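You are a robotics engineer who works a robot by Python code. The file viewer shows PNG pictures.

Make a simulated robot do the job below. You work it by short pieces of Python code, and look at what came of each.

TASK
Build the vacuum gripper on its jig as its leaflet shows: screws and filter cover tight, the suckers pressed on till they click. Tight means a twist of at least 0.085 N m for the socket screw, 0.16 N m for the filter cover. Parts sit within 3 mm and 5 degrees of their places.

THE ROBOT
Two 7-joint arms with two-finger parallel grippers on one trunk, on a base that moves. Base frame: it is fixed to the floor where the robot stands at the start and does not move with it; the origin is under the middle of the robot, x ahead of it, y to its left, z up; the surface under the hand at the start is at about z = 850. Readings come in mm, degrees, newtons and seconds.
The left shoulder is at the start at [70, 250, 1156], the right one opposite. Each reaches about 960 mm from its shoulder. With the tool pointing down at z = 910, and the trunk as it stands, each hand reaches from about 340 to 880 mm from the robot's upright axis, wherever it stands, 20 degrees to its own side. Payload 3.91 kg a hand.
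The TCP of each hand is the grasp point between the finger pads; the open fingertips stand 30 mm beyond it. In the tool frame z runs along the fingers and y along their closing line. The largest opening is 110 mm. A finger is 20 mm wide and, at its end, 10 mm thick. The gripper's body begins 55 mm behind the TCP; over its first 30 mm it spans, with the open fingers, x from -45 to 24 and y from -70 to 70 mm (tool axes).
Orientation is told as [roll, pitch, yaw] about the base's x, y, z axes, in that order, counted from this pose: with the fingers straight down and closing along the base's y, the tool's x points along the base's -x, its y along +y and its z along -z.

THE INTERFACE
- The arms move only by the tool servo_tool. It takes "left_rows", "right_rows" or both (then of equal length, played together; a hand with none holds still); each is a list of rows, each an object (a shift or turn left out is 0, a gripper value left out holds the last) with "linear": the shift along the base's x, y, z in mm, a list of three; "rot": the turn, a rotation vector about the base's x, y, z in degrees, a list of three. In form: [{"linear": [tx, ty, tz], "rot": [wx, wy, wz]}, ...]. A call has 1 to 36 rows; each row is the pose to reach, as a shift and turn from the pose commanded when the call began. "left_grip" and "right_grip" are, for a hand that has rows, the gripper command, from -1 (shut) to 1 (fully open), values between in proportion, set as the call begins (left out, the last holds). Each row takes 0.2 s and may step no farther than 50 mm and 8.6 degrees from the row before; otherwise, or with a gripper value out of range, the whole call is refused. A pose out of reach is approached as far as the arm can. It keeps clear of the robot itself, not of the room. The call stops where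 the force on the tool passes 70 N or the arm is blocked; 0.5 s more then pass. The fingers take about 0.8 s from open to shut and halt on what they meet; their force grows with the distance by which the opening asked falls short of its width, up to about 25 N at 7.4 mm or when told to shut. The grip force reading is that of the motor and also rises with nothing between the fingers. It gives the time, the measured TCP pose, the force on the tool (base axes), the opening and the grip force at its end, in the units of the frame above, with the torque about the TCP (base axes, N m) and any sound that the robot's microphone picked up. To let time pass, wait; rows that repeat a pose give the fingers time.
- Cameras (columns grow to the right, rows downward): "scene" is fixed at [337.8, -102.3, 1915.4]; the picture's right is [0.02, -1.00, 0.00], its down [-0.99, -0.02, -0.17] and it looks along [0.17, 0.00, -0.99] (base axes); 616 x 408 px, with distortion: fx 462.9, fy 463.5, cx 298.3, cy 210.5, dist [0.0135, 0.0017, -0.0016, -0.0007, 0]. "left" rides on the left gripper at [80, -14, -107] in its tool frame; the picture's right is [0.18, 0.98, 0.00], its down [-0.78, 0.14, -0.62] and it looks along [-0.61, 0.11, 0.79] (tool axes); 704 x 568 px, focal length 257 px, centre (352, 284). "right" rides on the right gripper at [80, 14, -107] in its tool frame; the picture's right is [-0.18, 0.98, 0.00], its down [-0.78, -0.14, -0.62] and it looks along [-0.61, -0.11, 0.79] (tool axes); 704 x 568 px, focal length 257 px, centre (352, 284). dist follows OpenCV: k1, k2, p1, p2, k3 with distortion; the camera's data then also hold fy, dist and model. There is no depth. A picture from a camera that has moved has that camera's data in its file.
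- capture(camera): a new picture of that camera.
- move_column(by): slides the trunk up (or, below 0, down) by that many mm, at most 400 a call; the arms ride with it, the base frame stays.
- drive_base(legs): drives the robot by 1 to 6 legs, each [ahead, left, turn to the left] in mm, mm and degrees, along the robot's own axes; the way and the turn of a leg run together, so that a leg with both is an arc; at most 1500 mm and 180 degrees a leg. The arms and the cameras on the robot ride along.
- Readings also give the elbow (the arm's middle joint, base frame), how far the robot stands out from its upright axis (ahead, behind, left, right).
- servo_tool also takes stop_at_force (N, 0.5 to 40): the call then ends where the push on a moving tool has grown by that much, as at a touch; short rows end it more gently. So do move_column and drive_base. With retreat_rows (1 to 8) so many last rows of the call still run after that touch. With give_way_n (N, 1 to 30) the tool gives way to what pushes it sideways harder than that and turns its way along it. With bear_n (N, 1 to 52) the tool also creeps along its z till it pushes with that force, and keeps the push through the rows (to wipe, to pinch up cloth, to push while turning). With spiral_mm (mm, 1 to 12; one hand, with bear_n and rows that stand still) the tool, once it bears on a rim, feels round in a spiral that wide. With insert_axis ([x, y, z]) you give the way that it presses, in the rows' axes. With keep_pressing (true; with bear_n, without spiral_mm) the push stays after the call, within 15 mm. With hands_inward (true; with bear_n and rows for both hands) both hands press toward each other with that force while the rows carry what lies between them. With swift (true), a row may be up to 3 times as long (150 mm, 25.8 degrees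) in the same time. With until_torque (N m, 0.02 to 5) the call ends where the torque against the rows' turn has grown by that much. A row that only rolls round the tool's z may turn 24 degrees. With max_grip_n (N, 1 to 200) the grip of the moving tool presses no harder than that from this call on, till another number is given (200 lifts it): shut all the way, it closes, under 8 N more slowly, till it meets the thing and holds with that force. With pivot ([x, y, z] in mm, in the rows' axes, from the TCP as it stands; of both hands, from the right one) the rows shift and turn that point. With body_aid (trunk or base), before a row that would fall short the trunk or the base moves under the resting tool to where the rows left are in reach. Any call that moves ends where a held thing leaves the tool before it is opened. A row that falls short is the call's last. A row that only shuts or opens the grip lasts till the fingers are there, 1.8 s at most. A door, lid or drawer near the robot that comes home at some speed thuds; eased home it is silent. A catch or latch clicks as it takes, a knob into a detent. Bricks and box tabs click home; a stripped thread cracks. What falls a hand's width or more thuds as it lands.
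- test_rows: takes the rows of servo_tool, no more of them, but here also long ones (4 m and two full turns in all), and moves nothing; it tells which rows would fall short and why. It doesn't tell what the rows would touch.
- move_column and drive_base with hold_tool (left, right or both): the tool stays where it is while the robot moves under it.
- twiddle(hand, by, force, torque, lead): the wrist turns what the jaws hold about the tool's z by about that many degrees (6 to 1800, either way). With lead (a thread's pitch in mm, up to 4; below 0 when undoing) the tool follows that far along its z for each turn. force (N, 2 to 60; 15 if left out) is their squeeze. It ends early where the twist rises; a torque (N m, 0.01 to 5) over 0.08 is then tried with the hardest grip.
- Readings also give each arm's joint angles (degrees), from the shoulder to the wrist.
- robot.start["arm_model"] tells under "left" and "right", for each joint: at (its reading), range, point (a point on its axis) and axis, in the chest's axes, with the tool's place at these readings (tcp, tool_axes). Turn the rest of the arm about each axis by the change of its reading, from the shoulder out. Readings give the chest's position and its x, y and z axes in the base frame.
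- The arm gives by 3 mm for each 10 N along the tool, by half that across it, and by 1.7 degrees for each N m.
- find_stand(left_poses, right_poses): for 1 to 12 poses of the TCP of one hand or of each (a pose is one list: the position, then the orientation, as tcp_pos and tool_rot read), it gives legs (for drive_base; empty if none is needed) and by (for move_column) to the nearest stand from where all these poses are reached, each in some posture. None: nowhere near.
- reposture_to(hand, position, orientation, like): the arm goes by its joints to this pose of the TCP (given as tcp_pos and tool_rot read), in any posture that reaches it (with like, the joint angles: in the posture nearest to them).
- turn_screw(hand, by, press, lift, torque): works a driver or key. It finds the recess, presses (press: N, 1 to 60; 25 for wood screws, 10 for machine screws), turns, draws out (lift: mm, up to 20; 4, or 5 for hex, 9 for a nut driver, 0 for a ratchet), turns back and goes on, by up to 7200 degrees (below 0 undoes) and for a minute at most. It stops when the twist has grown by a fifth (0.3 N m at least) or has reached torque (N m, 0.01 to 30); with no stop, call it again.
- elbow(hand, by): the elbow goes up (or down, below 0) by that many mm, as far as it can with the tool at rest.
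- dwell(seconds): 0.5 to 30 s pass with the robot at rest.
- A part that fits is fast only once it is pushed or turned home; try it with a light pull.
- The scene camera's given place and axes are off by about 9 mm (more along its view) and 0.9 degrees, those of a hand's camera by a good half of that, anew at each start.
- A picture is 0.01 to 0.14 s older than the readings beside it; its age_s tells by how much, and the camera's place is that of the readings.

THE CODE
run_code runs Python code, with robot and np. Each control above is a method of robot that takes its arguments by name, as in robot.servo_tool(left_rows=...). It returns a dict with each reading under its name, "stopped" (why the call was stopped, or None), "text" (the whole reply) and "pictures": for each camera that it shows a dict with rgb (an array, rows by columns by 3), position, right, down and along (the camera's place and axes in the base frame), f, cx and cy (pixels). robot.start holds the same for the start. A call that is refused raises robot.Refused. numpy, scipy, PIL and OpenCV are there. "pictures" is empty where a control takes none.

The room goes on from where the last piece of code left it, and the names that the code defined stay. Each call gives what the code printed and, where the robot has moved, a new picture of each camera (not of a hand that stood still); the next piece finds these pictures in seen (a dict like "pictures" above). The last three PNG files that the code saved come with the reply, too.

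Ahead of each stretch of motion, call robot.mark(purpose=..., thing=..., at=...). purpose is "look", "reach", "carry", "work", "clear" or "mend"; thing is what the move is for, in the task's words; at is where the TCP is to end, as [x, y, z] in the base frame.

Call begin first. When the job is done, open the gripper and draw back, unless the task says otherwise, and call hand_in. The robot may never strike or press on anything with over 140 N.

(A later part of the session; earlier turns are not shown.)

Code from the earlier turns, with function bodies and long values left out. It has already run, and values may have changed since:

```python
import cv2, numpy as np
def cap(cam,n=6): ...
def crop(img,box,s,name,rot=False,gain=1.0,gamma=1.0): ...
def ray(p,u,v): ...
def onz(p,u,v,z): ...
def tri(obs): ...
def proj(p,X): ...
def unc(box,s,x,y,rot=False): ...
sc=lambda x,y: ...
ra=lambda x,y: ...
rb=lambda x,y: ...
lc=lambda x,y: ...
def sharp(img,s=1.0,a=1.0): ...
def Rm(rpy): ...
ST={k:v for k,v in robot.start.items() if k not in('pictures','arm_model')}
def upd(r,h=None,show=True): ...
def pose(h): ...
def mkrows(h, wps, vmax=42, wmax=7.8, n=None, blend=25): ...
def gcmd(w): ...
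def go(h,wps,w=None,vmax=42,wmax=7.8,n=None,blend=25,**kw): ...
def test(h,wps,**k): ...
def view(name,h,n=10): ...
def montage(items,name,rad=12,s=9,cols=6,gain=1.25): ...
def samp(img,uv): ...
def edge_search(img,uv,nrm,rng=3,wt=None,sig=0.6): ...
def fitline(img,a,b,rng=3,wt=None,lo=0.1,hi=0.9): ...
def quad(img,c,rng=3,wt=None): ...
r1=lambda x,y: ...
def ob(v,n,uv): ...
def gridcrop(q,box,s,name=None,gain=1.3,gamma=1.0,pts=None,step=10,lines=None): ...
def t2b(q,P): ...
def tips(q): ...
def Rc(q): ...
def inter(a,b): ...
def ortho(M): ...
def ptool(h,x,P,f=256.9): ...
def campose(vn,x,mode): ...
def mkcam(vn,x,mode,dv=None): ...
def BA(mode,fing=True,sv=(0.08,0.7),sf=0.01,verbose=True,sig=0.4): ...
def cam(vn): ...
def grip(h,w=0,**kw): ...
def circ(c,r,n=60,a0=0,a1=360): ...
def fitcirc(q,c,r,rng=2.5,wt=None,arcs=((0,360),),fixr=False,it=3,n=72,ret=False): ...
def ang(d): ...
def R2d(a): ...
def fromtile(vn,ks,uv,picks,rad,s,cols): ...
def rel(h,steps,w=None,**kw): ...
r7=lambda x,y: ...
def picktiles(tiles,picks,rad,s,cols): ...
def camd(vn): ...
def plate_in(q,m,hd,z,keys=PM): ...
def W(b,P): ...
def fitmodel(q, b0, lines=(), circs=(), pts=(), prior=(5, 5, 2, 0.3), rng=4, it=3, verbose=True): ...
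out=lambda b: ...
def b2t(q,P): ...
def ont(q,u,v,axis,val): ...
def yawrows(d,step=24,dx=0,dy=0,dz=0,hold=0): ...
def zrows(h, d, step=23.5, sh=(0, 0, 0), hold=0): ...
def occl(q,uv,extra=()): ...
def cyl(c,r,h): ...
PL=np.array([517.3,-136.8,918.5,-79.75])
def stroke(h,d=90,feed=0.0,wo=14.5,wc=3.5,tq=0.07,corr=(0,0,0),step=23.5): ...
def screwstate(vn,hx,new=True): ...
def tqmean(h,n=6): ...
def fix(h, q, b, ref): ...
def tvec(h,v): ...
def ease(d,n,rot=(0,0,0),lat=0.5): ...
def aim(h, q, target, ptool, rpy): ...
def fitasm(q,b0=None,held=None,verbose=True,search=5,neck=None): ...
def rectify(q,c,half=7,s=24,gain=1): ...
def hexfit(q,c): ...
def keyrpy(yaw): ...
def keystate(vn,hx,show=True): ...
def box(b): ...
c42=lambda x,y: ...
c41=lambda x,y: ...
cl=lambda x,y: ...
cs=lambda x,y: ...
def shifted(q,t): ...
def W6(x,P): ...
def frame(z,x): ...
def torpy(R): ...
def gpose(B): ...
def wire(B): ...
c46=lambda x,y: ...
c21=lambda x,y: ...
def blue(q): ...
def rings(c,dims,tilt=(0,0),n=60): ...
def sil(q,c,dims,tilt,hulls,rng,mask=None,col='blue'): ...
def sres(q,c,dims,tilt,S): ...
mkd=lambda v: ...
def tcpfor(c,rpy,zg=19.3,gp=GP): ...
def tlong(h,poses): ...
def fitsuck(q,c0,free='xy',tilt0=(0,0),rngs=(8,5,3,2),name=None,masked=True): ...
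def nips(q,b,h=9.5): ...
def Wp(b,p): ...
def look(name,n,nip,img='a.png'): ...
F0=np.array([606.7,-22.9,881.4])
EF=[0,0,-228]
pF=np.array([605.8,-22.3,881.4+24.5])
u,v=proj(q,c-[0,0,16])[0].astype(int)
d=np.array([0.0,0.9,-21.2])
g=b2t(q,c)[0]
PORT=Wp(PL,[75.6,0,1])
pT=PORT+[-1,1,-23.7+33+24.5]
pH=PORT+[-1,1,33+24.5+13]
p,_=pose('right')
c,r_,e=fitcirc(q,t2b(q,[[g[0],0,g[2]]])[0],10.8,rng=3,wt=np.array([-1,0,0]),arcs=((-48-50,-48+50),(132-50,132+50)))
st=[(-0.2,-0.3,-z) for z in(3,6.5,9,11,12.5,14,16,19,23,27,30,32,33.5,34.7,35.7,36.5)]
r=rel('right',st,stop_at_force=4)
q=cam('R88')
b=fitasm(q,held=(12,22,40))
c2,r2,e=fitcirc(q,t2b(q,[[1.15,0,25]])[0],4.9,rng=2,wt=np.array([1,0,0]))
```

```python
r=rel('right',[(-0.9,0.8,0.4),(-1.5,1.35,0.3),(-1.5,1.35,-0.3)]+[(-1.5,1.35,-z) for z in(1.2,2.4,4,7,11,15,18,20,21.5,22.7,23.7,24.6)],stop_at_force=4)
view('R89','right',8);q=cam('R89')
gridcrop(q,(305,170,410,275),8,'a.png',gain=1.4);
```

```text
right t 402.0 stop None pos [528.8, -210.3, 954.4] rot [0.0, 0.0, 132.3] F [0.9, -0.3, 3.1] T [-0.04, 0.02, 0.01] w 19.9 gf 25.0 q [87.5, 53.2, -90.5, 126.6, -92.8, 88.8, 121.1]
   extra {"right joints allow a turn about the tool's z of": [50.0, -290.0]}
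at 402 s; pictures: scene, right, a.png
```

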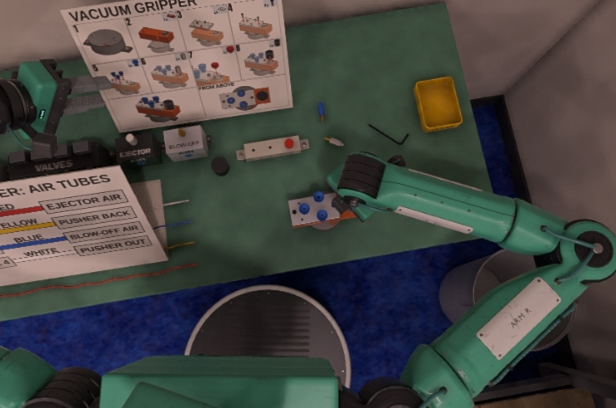

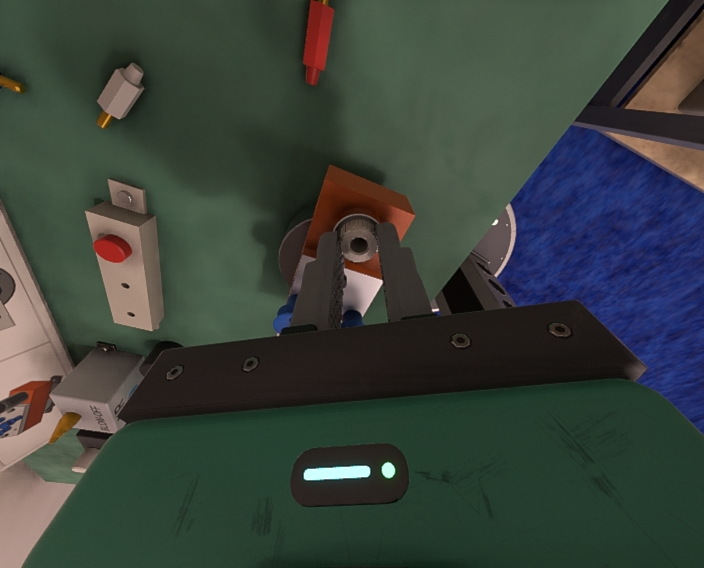

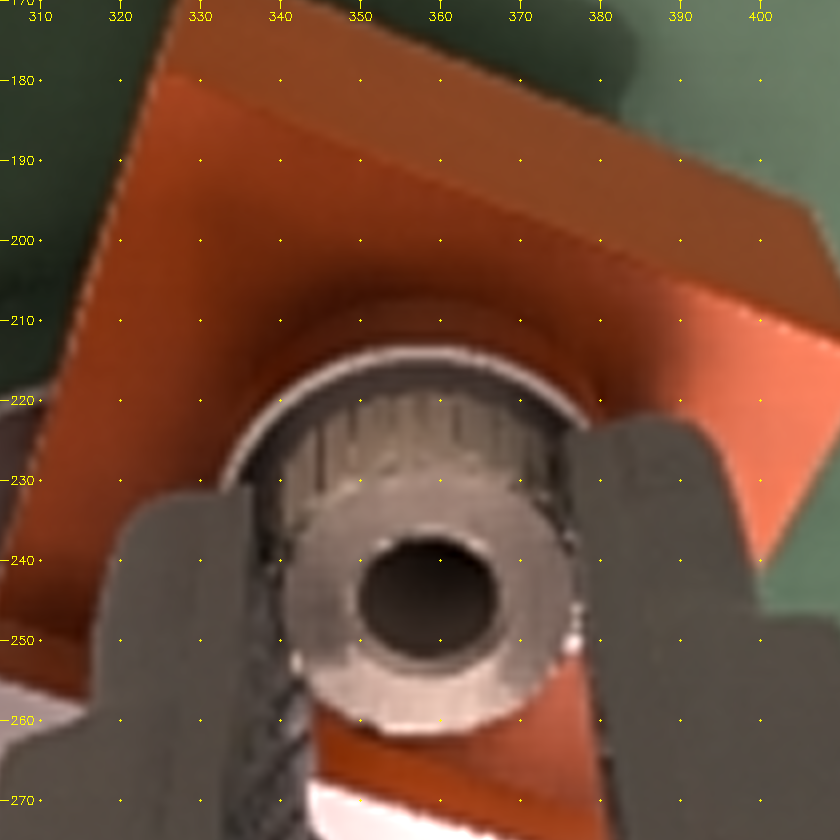

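```python
robot.mark(purpose='clear',thing='filter',at=[529,-210,980])
r=rel('right',[(0,0,0.6),(0,0,0.8),(0,0,1.5),(0,0,10)],w=35)
view('R90','right',4)
RP=np.array([678.6,-78,878.4]);pR=np.r_[RP[:2],903.8];p,_=pose('right')
robot.mark(purpose='reach',thing='red plug',at=pR.round(0).tolist())
r=go('right',[(p+[8,0,16],EF),([610,-170,975],EF),([672,-86,950],EF),(pR+[0,0,20],EF)],blend=18)
view('R91','right',8);q=cam('R91')
c,r_,e=fitcirc(q,RP,10.9,rng=5,wt=np.array([-1,1,0]),arcs=((122-85,122+85),));print(c,r_,e)
u,v=proj(q,c-[0,0,4])[0].astype(int)
gridcrop(q,(u-50,v-45,u+50,v+45),8,'a.png',gain=1.5,lines=[proj(q,circ([*c[:2],z],r_,40)) for z in(869.8,RP[2])])
q0=cam('R90')
cf,r2,e=fitcirc(q0,[530,-210.5,929],4.9,rng=4,wt=np.array([1,0,0]));print('filter hole',cf,r2,e)
gridcrop(q0,(305,170,410,275),8,'b.png',gain=1.5,lines=[proj(q0,circ(cf,10.7,40)),proj(q0,circ(cf-[0,0,9.3],14.8,40))]);
```

```text
right t 403.8 stop None pos [529.6, -209.7, 963.5] rot [-0.2, -0.4, 131.8] F [0.8, -0.4, 0.0] T [0.01, 0.03, 0.0] w 34.8 gf 0.1 q [88.2, 53.4, -89.7, 126.7, -91.5, 89.3, 121.5]
   extra {"right joints allow a turn about the tool's z of": [50.0, -290.0]}
right t 406.2 stop None pos [677.5, -75.2, 921.9] rot [-0.1, 0.2, 132.3] F [-0.4, -0.6, -0.3] T [-0.01, -0.04, 0.0] w 34.8 gf 0.0 q [85.5, 26.3, -91.3, 93.4, -94.7, 86.9, 115.1]
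   extra {"right joints allow a turn about the tool's z of": [60.0, -280.0]}
[677.98 -76.86 878.4 ] 10.76 0.1
filter hole [ 530.42 -210.43  929.  ] 4.83 0.06
at 406 s; pictures: scene, right, a.png, b.png
```

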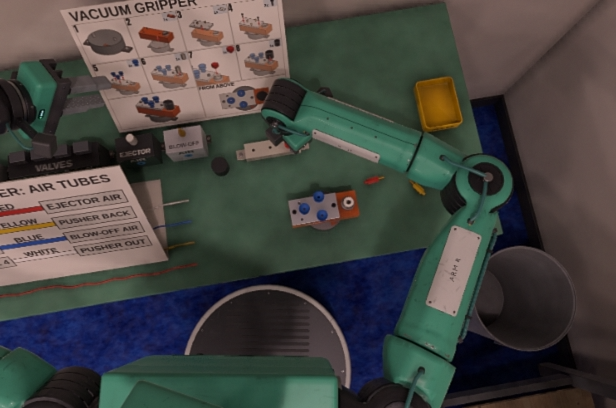

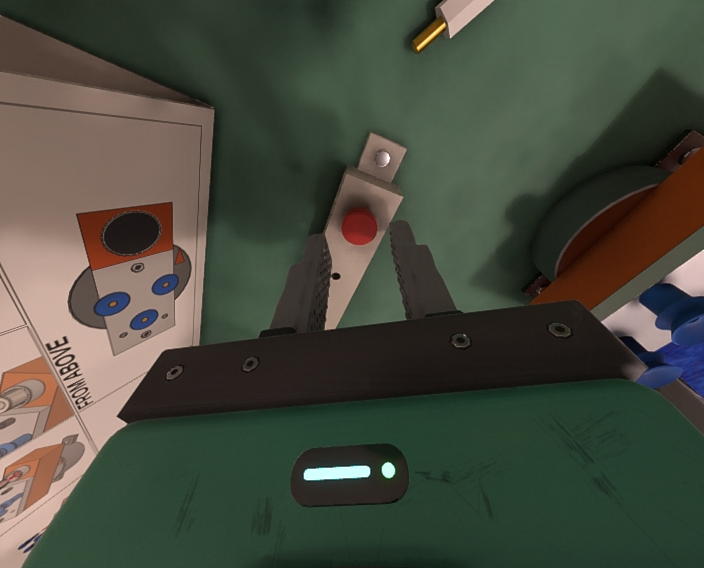

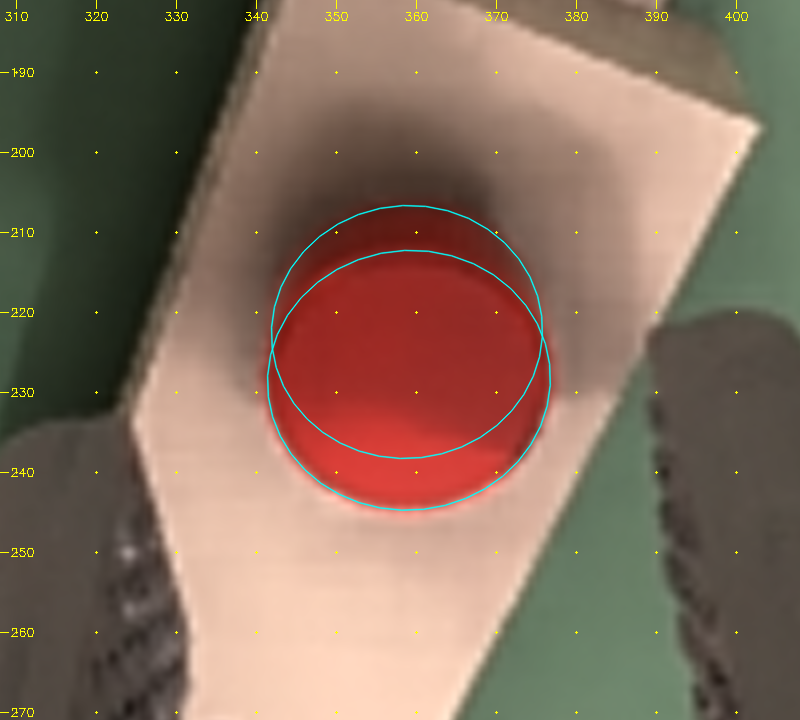

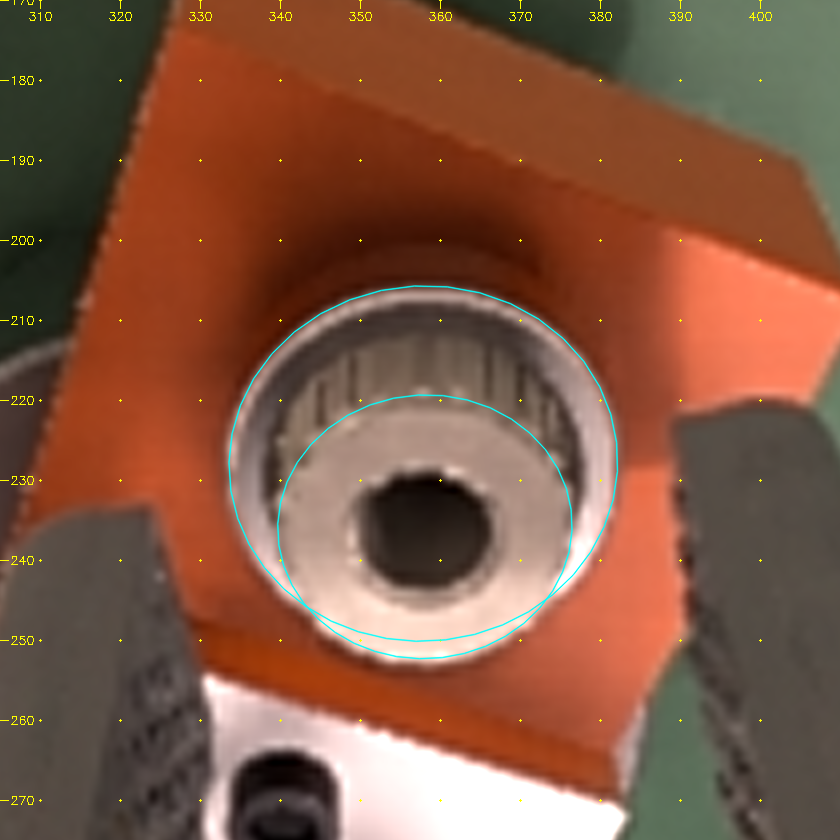

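```python
d=np.array([0.0,-0.9,-19.5])
r=rel('right',ease(d,5),stop_at_force=4)
view('R92','right',6);q=cam('R92')
c,r_,e=fitcirc(q,c,10.9,rng=5,wt=np.array([-1,1,0]),arcs=((122-85,122+85),));g=b2t(q,c)[0];print(c,r_,e,g)
assert abs(g[0])<2.5 and abs(g[1])<1.2
r=grip('right',0);assert 17<ST['right_grip_width']<24
robot.mark(purpose='carry',thing='red plug',at=[530,-210,962])
r=rel('right',[(0,0,z) for z in(2,6,11,16,21,26)],stop_at_force=8)
view('R93','right',6);q=cam('R93')
gridcrop(q,(305,170,410,275),8,'a.png',gain=1.7);
```

```text
right t 407.5 stop None pos [678.1, -76.3, 904.2] rot [0.0, 0.2, 132.3] F [0.2, 0.2, -0.1] T [-0.03, 0.02, 0.04] w 34.8 gf 0.1 q [84.1, 26.3, -92.0, 93.0, -96.0, 85.6, 114.8]
   extra {"right joints allow a turn about the tool's z of": [60.0, -280.0]}
[678.14 -75.88 878.4 ] 10.5 0.03 [-0.37 -0.31 25.8 ]
right t 408.1 stop None pos [678.2, -76.4, 904.3] rot [0.0, 0.2, 132.3] F [0.6, -0.7, -0.3] T [-0.02, -0.01, 0.01] w 20.4 gf 24.9 q [84.1, 26.3, -92.0, 93.0, -95.9, 85.6, 114.8]
   extra {'left_mean force': [0.1, 0.06, -0.39], 'right_mean force': [-0.15, 0.1, -0.05], "right joints allow a turn about the tool's z of": [60.0, -280.0]}
right t 409.8 stop None pos [678.5, -77.4, 931.1] rot [0.0, 0.2, 132.3] F [0.1, 0.5, 0.0] T [0.02, 0.01, -0.01] w 20.4 gf 25.0 q [86.0, 26.5, -90.7, 93.4, -94.1, 87.7, 114.8]
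   extra {"right joints allow a turn about the tool's z of": [60.0, -280.0]}
at 410 s; pictures: scene, right, a.png
```

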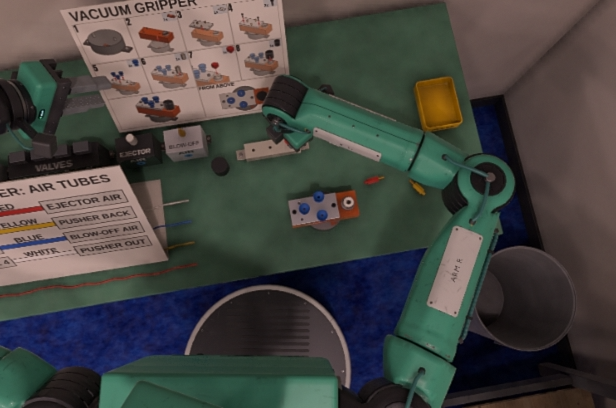

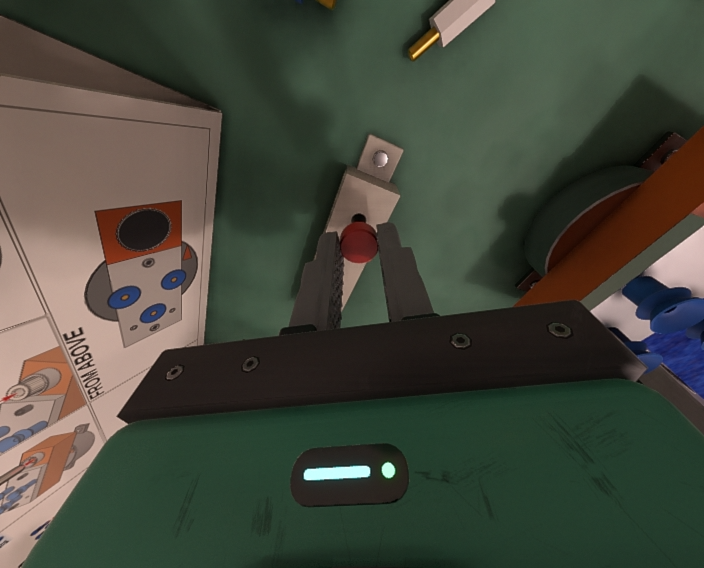

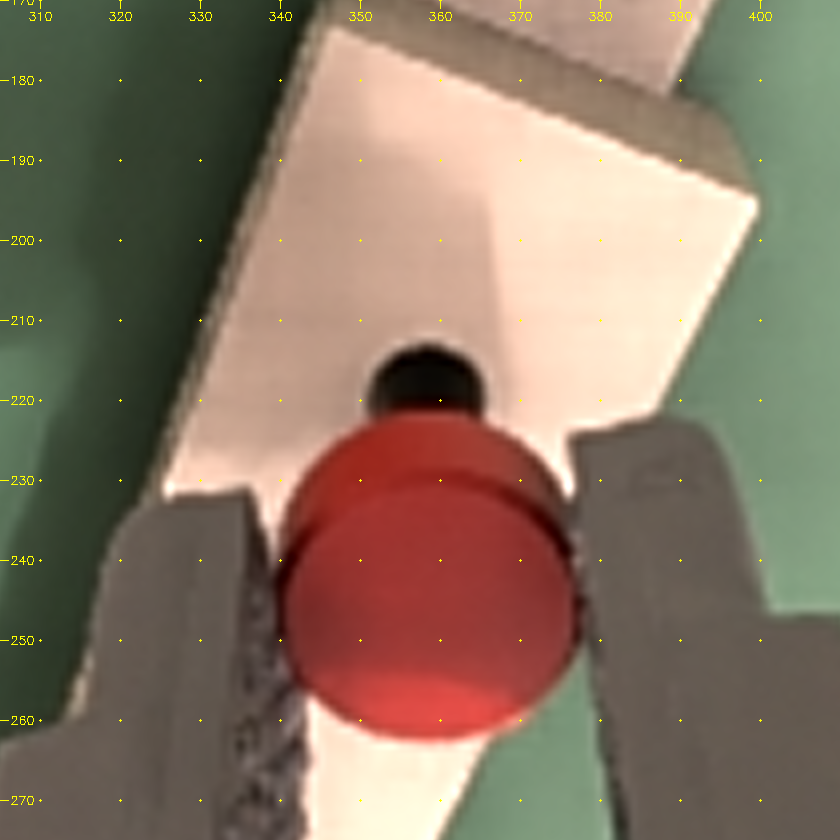

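```python
pH=np.array([530,-209.5,987.]);p,_=pose('right')
r=go('right',[(p+[-15,-12,35],EF),(pH+[35,28,12],EF),(pH,EF)],blend=30)
view('R94','right',8);q=cam('R94')
def fitport(q,b0,ex_r=12,name='a.png',top=False):
    O=np.array([1,-1,0.])
    cs=[(np.array([75.6,0,1.]),14.8,((22-60,22+60),),np.array([0,-.7,-.7]))]
    b=fitmodel(q,b0,lines=[((97.5,-26,-8),(97.5,26,-8),None),((66,28,-8),(95,28,-8),None),((80,-28,-8),(95,-28,-8),None)],circs=cs,prior=(5,5,1.5,.4),rng=4,it=4)
    return b
b=fitport(q,np.array([516.2,-135.3,919,-79.4]))
ct,rt,e=fitcirc(q,t2b(q,[[0,0,25.]])[0],10.5,rng=3,wt=np.array([-1,1,0]),arcs=((122-50,122+50),),fixr=True);print('cap top',b2t(q,ct),e)
cb,rb,e=fitcirc(q,t2b(q,[[0,0,34.4]])[0],10.5,rng=3,wt=np.array([-1,1,0]),arcs=((302-60,302+60),),fixr=True);print('cap bottom',b2t(q,cb),e,cb)
print('port',Wp(b,[75.6,0,10.3]))
gridcrop(q,(305,160,410,265),8,'a.png',gain=1.5,lines=[proj(q,circ(ct,10.5,40)),proj(q,circ(cb,10.5,40))]+[proj(q,W(b,circ([75.6,0,z],rr,40))) for rr,z in((14.8,1),(10.7,10.3),(4.8,10.3))]);
```

```text
right t 411.8 stop None pos [530.3, -211.2, 986.6] rot [0.2, 0.0, 131.8] F [-0.6, -0.7, 0.3] T [-0.02, 0.01, -0.01] w 20.4 gf 25.0 q [90.3, 53.3, -87.7, 126.5, -88.5, 92.0, 121.5]
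   extra {"right joints allow a turn about the tool's z of": [50.0, -290.0]}
fit [ 516.8  -135.7   919.07  -79.79] sd [0.28 0.14 0.43 0.19] {0: (0.11, 24), 1: (0.0, 21), 2: (-0.07, 10), 100: (-0.31, 10)}
cap top [[-0.05 -0.29 25.  ]] 0.07
cap bottom [[ 0.11 -0.05 34.4 ]] 0.24 [ 530.32 -211.33  952.2 ]
port [ 530.2  -210.1   929.37]
at 412 s; pictures: scene, right, a.png
```

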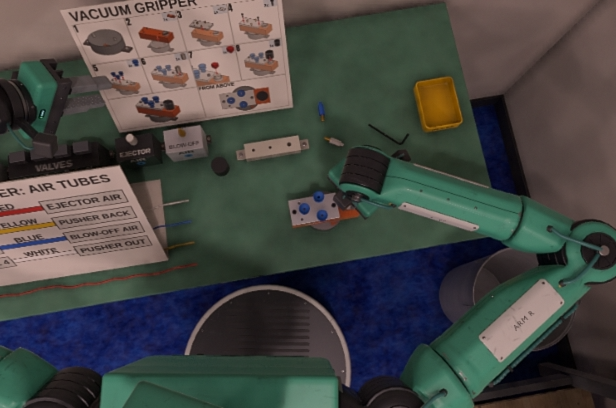

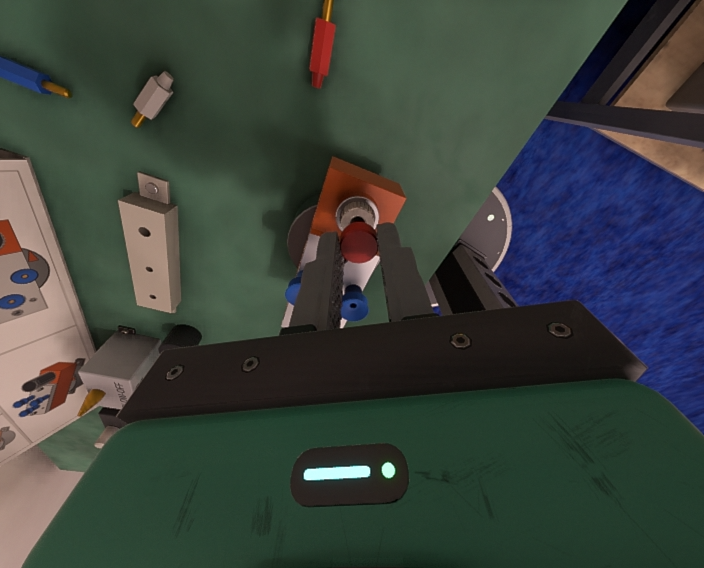

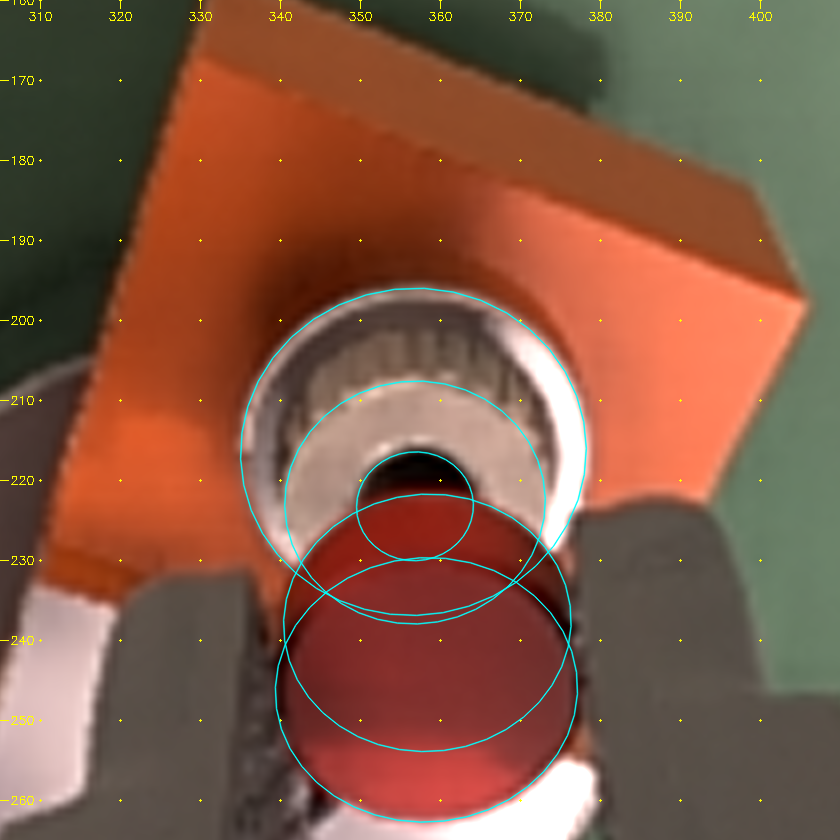

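```python
r=rel('right',[(-0.2,0.6,-2.5),(-0.2,0.9,-5.5),(-0.2,0.9,-7.5)],stop_at_force=4)
view('R95','right',8);q=cam('R95')
b=fitport(q,b)
cb=t2b(q,[[0.1,-0.1,34.4]])[0];print('port',Wp(b,[75.6,0,10.3]),'cap bottom',cb,cb-Wp(b,[75.6,0,10.3]))
gridcrop(q,(305,160,410,265),8,'a.png',gain=1.5,lines=[proj(q,circ(cb,10.5,40))]+[proj(q,W(b,circ([75.6,0,z],rr,40))) for rr,z in((14.8,1),(10.7,10.3))]);
```

```text
right t 412.8 stop None pos [530.0, -209.5, 978.8] rot [0.2, 0.0, 131.8] F [0.2, -0.5, -0.3] T [0.05, -0.01, 0.04] w 20.4 gf 24.7 q [89.4, 53.1, -88.2, 126.6, -89.6, 91.4, 121.6]
   extra {"right joints allow a turn about the tool's z of": [50.0, -290.0]}
fit [ 517.13 -134.99  919.14  -79.92] sd [0.27 0.13 0.39 0.19] {0: (0.09, 25), 1: (0.01, 21), 2: (-0.07, 11), 100: (-0.41, 10)}
port [ 530.37 -209.43  929.44] cap bottom [ 530.05 -209.59  944.4 ] [-0.32 -0.16 14.96]
at 413 s; pictures: scene, right, a.png
```

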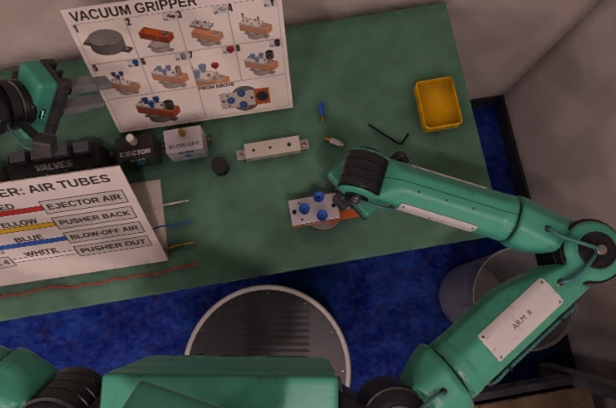

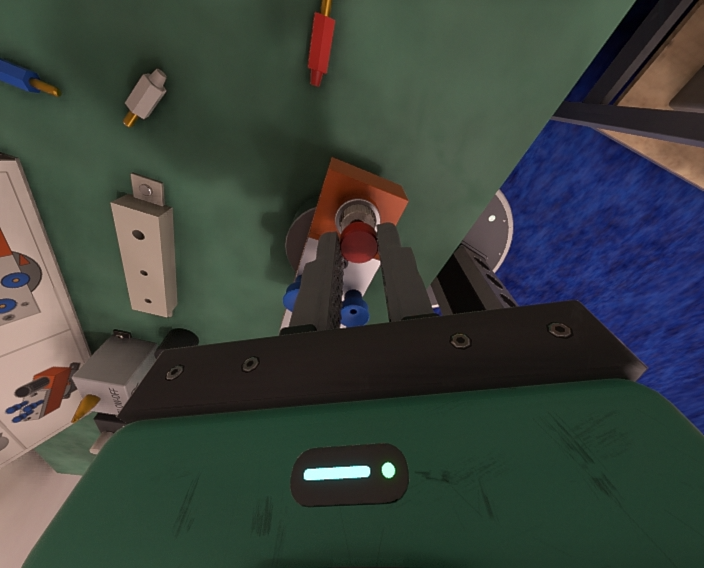

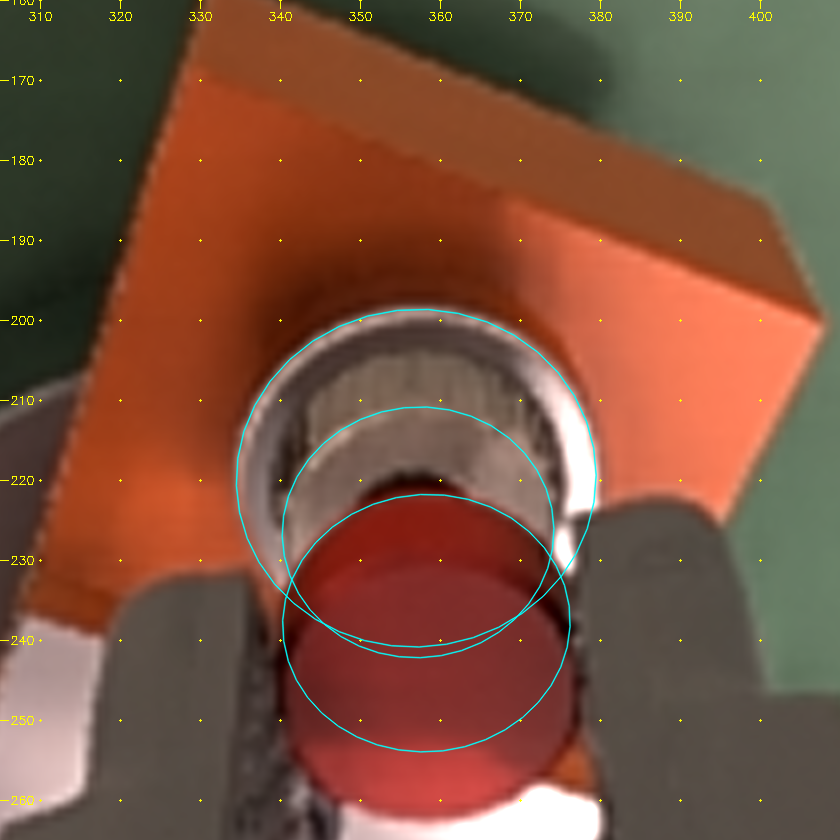

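```python
r=rel('right',[(0.35,0,-z) for z in(1.2,2.4,3.6,5,7,9.5,12,13.5,14.7,15.7,16.6,17.4)],stop_at_force=8)
view('R96','right',8);q=cam('R96')
b=fitport(q,b)
cb=t2b(q,[[0.1,-0.1,34.4]])[0];print('port',Wp(b,[75.6,0,10.3]),'cap bottom',cb,cb-Wp(b,[75.6,0,10.3]))
gridcrop(q,(305,160,410,265),8,'a.png',gain=1.5,lines=[proj(q,circ(cb,10.5,40))]+[proj(q,W(b,circ([75.6,0,z],rr,40))) for rr,z in((14.8,1),)]);
```

```text
right t 415.6 stop None pos [529.5, -208.6, 964.6] rot [-0.1, 0.1, 131.8] F [-0.1, -0.1, 6.4] T [0.03, 0.01, -0.01] w 20.4 gf 25.1 q [88.0, 53.2, -89.6, 126.6, -91.9, 89.7, 121.6]
   extra {"right joints allow a turn about the tool's z of": [50.0, -290.0]}
fit [ 517.04 -134.52  919.14  -79.78] sd [0.26 0.13 0.34 0.18] {0: (0.14, 25), 1: (0.01, 23), 2: (-0.02, 10), 100: (-0.26, 10)}
port [ 530.45 -208.92  929.44] cap bottom [ 529.73 -208.61  930.2 ] [-0.72  0.31  0.76]
at 416 s; pictures: scene, right, a.png
```

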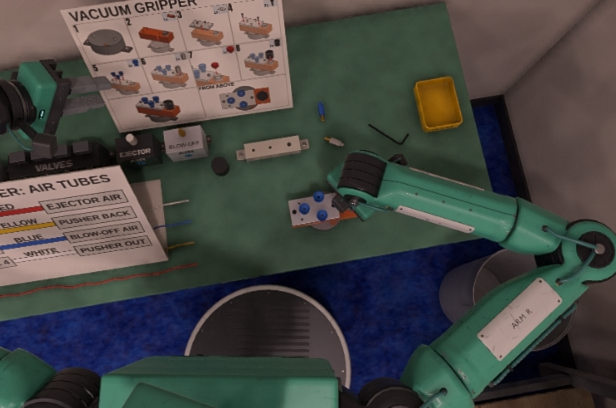

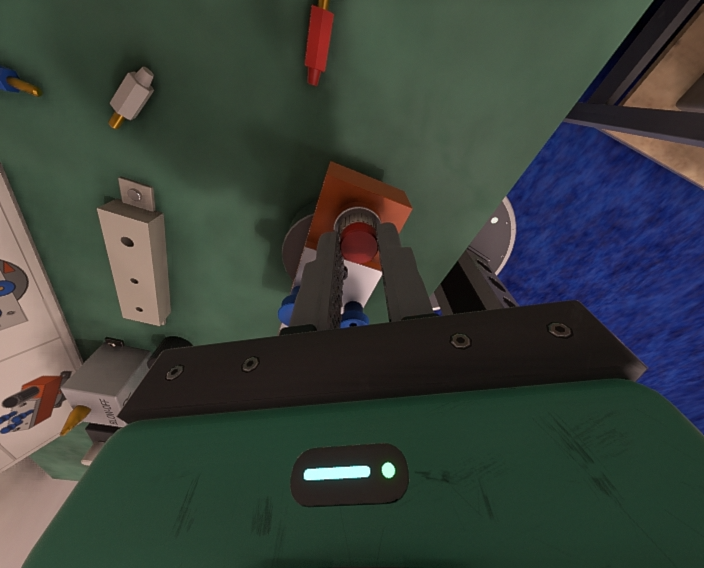

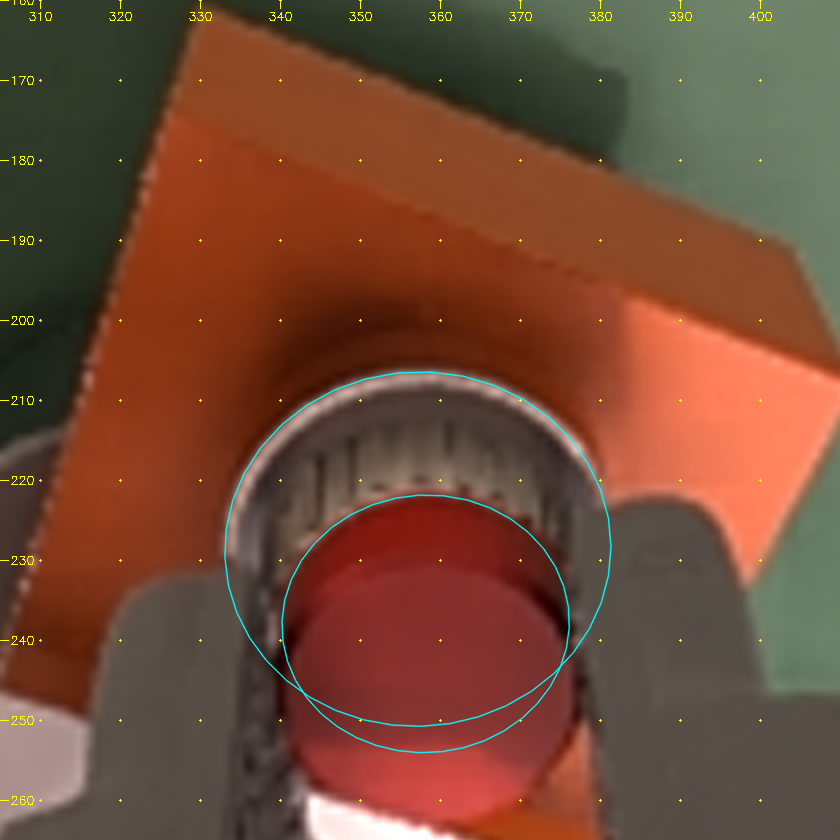

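```python
robot.mark(purpose='work',thing='red plug',at=[530,-209,964])
r=rel('right',[(0,0,-z) for z in(1.2,2.2,3.0,3.0,3.0)])
view('R97','right',8);q=cam('R97')
b=fitport(q,b)
cb=t2b(q,[[0.1,-0.1,34.4]])[0];print('port',Wp(b,[75.6,0,10.3]),'cap bottom',cb,cb-Wp(b,[75.6,0,10.3]))
gridcrop(q,(305,160,410,265),8,'a.png',gain=1.5,lines=[proj(q,circ(cb,10.5,40))]+[proj(q,W(b,circ([75.6,0,z],rr,40))) for rr,z in((14.8,1),)]);
# cover size
for n in('R28','R81','R82','R84'):
    qq=cam(n)
    for z in(880,882):
        print(n,fitcirc(qq,[624.2,81.1,z],18.5,rng=6,wt=None))
qq=cam('R81');c,r_,e=fitcirc(qq,[624.2,81.1,881],18.5,rng=6,wt=None)
gridcrop(qq,(0,0,300,300),3,'b.png',gain=2,step=20,lines=[proj(qq,circ([*c[:2],z],r_,40)) for z in(848.5,881)])
print('box corner',onz(qq,140,112,848.5),onz(qq,88,219,848.5),onz(qq,20,5,848.5))
```

```text
right t 416.7 stop None pos [529.5, -208.5, 964.6] rot [-0.1, 0.1, 131.8] F [-1.2, -0.6, 14.8] T [-0.04, 0.02, -0.01] w 20.4 gf 24.7 q [87.9, 53.2, -89.6, 126.5, -91.9, 89.7, 121.6]
   extra {'left_mean force': [-0.05, 0.08, -0.49], 'right_mean force': [-1.31, -0.01, 15.11], "right joints allow a turn about the tool's z of": [50.0, -290.0]}
fit [ 517.1  -134.44  919.23  -79.81] sd [0.26 0.13 0.34 0.18] {0: (0.14, 25), 1: (0.03, 23), 2: (-0.05, 10), 100: (-0.28, 10)}
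port [ 530.47 -208.85  929.53] cap bottom [ 529.73 -208.51  930.2 ] [-0.74  0.33  0.67]
R28 (array([623.27,  81.02, 880.  ]), np.float64(18.77), np.float64(0.08))
R28 (array([623.81,  80.99, 882.  ]), np.float64(18.49), np.float64(0.08))
R81 (array([624.12,  83.17, 880.  ]), np.float64(19.11), np.float64(0.13))
R81 (array([623.85,  82.06, 882.  ]), np.float64(18.83), np.float64(0.12))
R82 (array([623.36,  83.81, 880.  ]), np.float64(19.3), np.float64(0.07))
R82 (array([622.95,  82.5 , 882.  ]), np.float64(18.94), np.float64(0.06))
R84 (array([623.17,  83.82, 880.  ]), np.float64(19.24), np.float64(0.16))
R84 (array([622.92,  80.89, 882.  ]), np.float64(19.03), np.float64(0.16))
box corner [653.58 115.81 848.5 ] [633.71 207.23 848.5 ] [705.81 124.8  848.5 ]
at 417 s; pictures: scene, a.png, b.png
```

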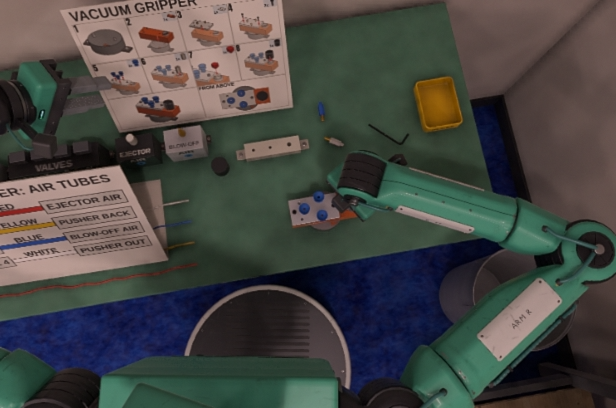

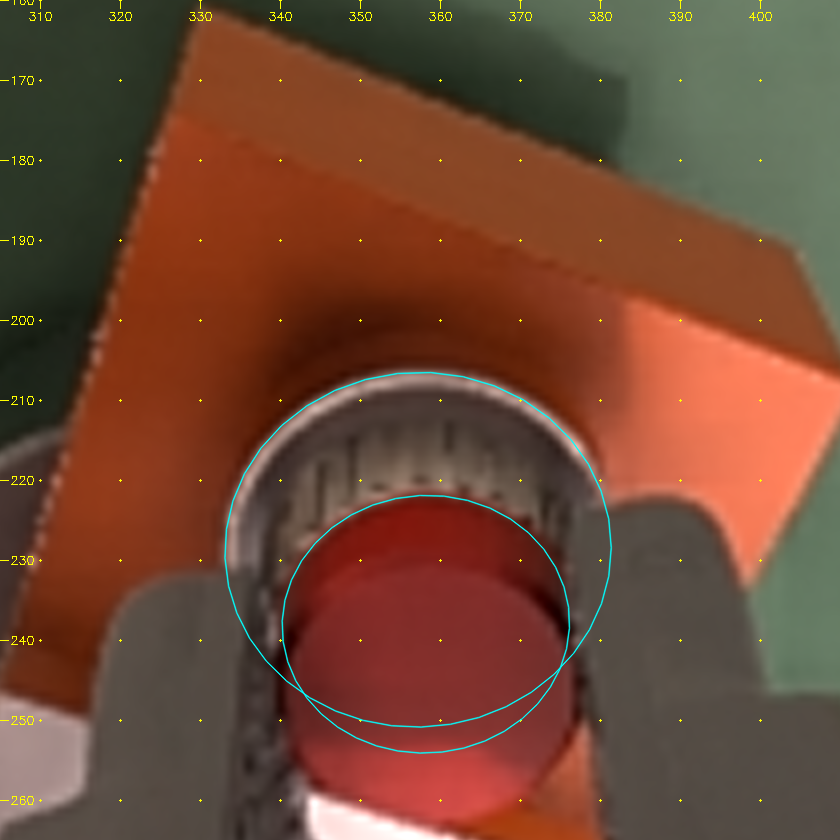

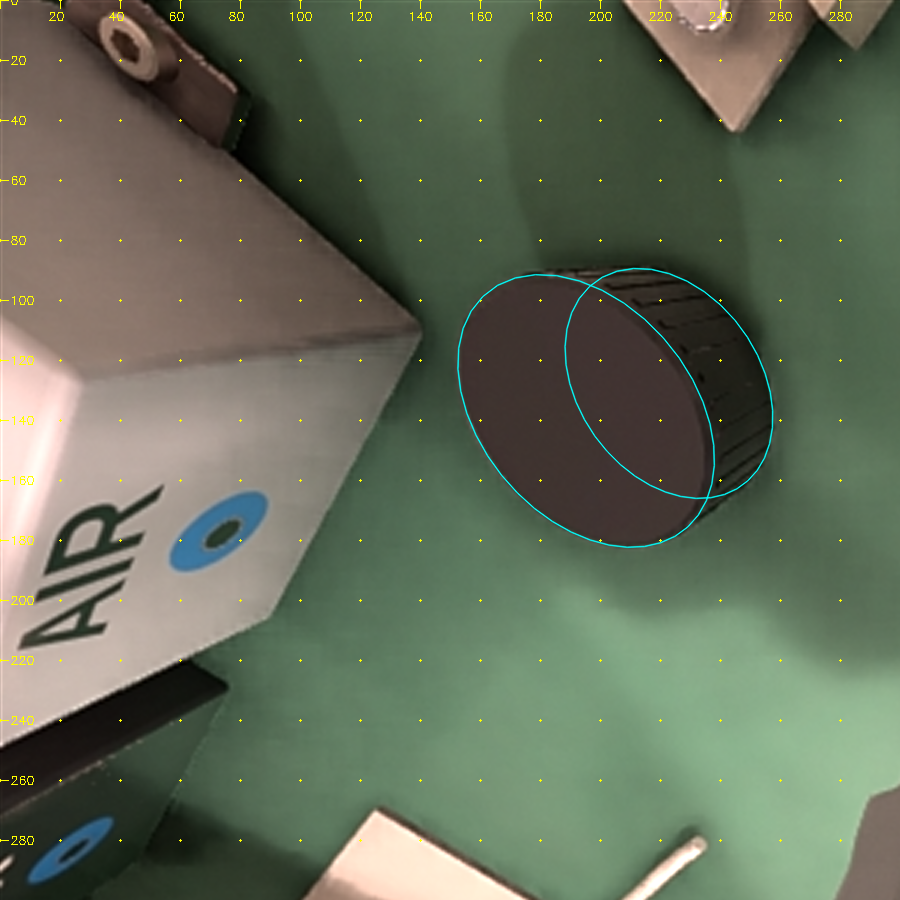

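```python
robot.mark(purpose='clear',thing='red plug',at=[530,-209,990])
r=rel('right',[(0,0,3),(0,0,4.8),(0,0,4.8)])
r=rel('right',[(0,0,0),(0,0,0),(0,0,1),(0,0,10)],w=52)
view('R98','right',4)
EV=[0,0,-140];CV=np.array([623.5,81.5,882]);pV=CV+[0,0,17];p,_=pose('right')
robot.mark(purpose='reach',thing='filter cover',at=pV.round(0).tolist())
wps=[(p+[12,8,20],[0,0,-224]),([590,-40,990],[0,0,-168]),([621,72,958],EV),(pV+[0,0,28],EV)]
test('right',wps)
r=go('right',wps,blend=18)
view('R99','right',8);q=cam('R99')
c,r_,e=fitcirc(q,CV,18.7,rng=6,wt=np.array([0,1,0]),arcs=((210-90,210+90),));print(c,r_,e)
u,v=proj(q,c-[0,0,14])[0].astype(int)
gridcrop(q,(u-55,v-55,u+55,v+55),8,'a.png',gain=2,lines=[proj(q,circ([*c[:2],z],r_,40)) for z in(848.5,CV[2])])
q0=cam('R98')
gridcrop(q0,(305,170,410,275),8,'b.png',gain=1.5);
```

```text
right t 417.5 stop None pos [529.6, -208.5, 964.7] rot [0.0, 0.1, 131.8] F [0.2, -0.3, 2.0] T [-0.04, 0.02, -0.02] w 20.4 gf 25.3 q [88.0, 53.1, -89.5, 126.6, -91.8, 89.9, 121.7]
   extra {"right joints allow a turn about the tool's z of": [50.0, -290.0]}
right t 419.6 stop None pos [528.4, -209.0, 971.9] rot [0.2, 0.0, 131.8] F [-0.3, -0.4, 0.1] T [-0.04, -0.01, -0.02] w 51.7 gf 0.2 q [88.7, 53.1, -88.8, 126.6, -90.6, 90.8, 121.7]
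   extra {"right joints allow a turn about the tool's z of": [50.0, -290.0]}
every row is in reach
right t 423.7 stop None pos [623.4, 81.3, 928.5] rot [-0.1, -0.2, -139.8] F [-0.3, 0.5, 0.2] T [0.02, -0.01, 0.02] w 51.7 gf 0.0 q [85.8, 7.5, -91.4, 88.4, -94.0, 87.9, 40.9]
   extra {"right joints allow a turn about the tool's z of": [130.0, -210.0]}
[621.78  81.57 882.  ] 19.06 0.06
at 424 s; pictures: scene, right, a.png, b.png
```

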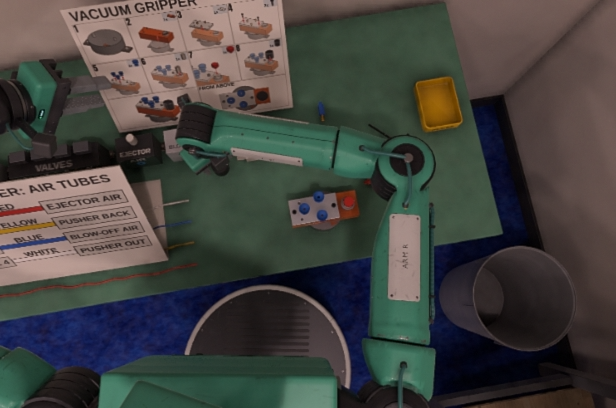

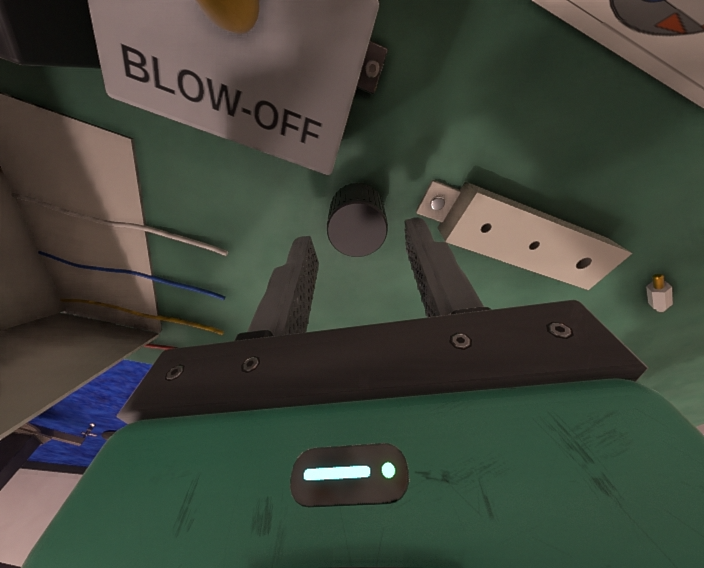

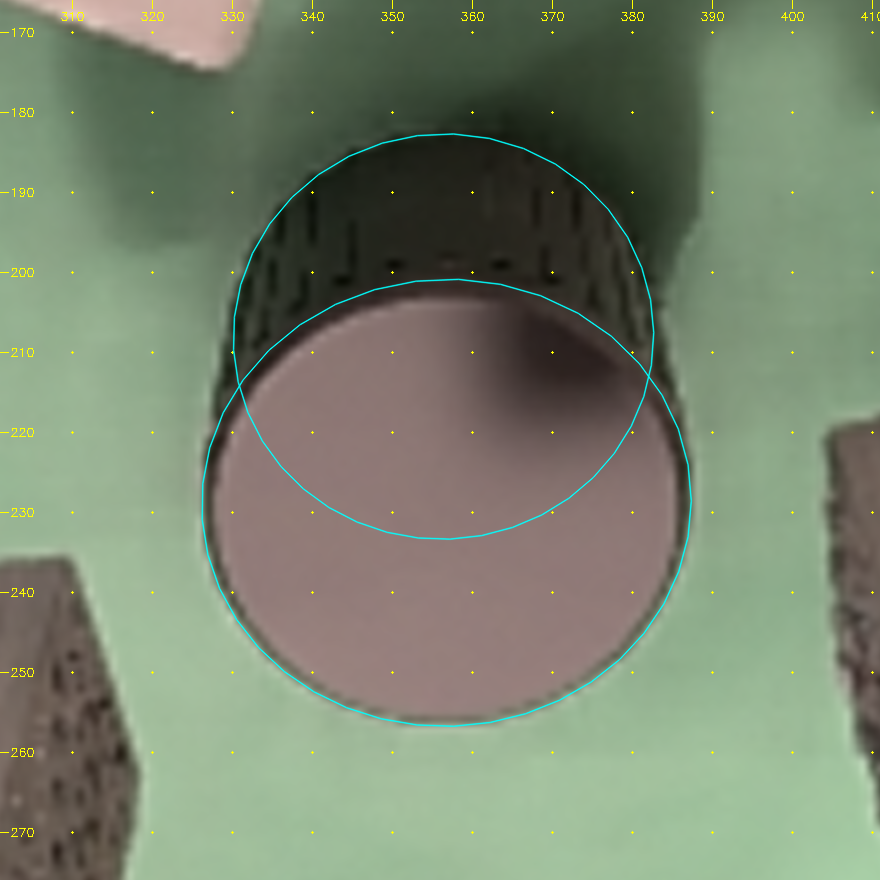

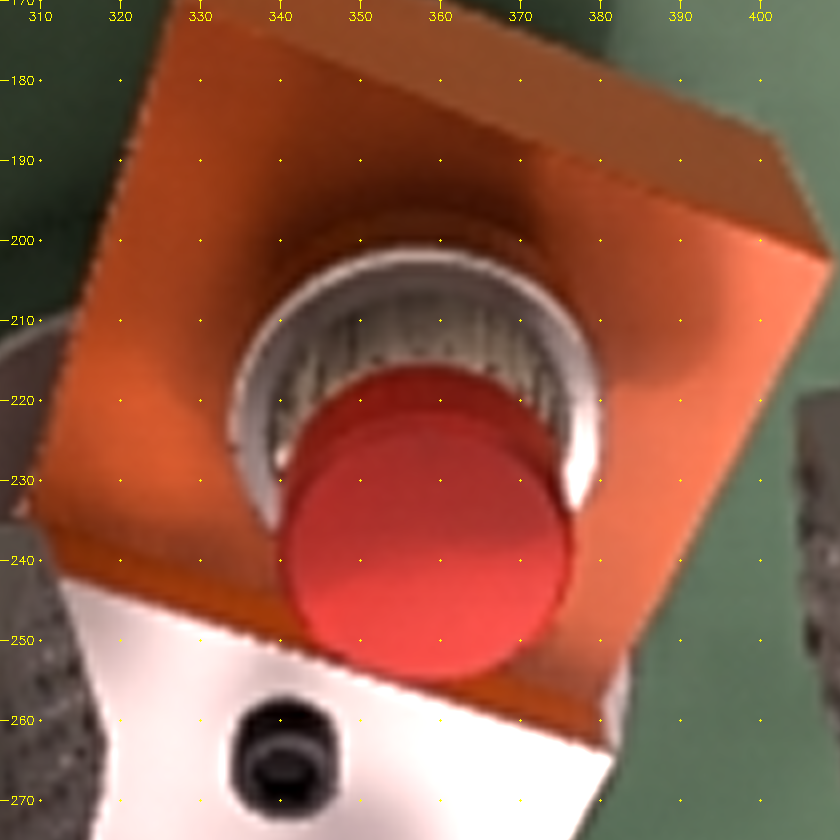

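```python
d=np.array([-1.0,0.6,-28.2])
r=rel('right',ease(d,6),stop_at_force=5)
view('R100','right',6);q=cam('R100')
c,r_,e=fitcirc(q,c,19,rng=6,wt=np.array([0,1,0]),arcs=((210-90,210+90),));g=b2t(q,c)[0];print(c,r_,e,g)
c2,r2,e=fitcirc(q,c,18,rng=2,wt=np.array([-1,0,0]),arcs=((30-100,30+100),));print(c2,r2,e,b2t(q,c2))
u,v=proj(q,c-[0,0,14])[0].astype(int)
gridcrop(q,(u-55,v-55,u+55,v+55),8,'a.png',gain=2,lines=[proj(q,circ([*c[:2],z],r_,40)) for z in(848.5,CV[2])]);
```

```text
right t 425.4 stop None pos [623.7, 81.5, 899.1] rot [-0.1, -0.2, -139.8] F [0.4, -0.4, -0.5] T [0.0, 0.02, 0.0] w 51.7 gf 0.1 q [83.7, 7.2, -93.0, 87.8, -96.0, 85.9, 40.9]
   extra {"right joints allow a turn about the tool's z of": [130.0, -210.0]}
[623.64  80.9  882.  ] 18.9 0.03 [-0.37  0.44 17.1 ]
[624.87  81.65 882.  ] 17.64 0.14 [[ 1.05  0.67 17.1 ]]
at 425 s; pictures: scene, right, a.png
```

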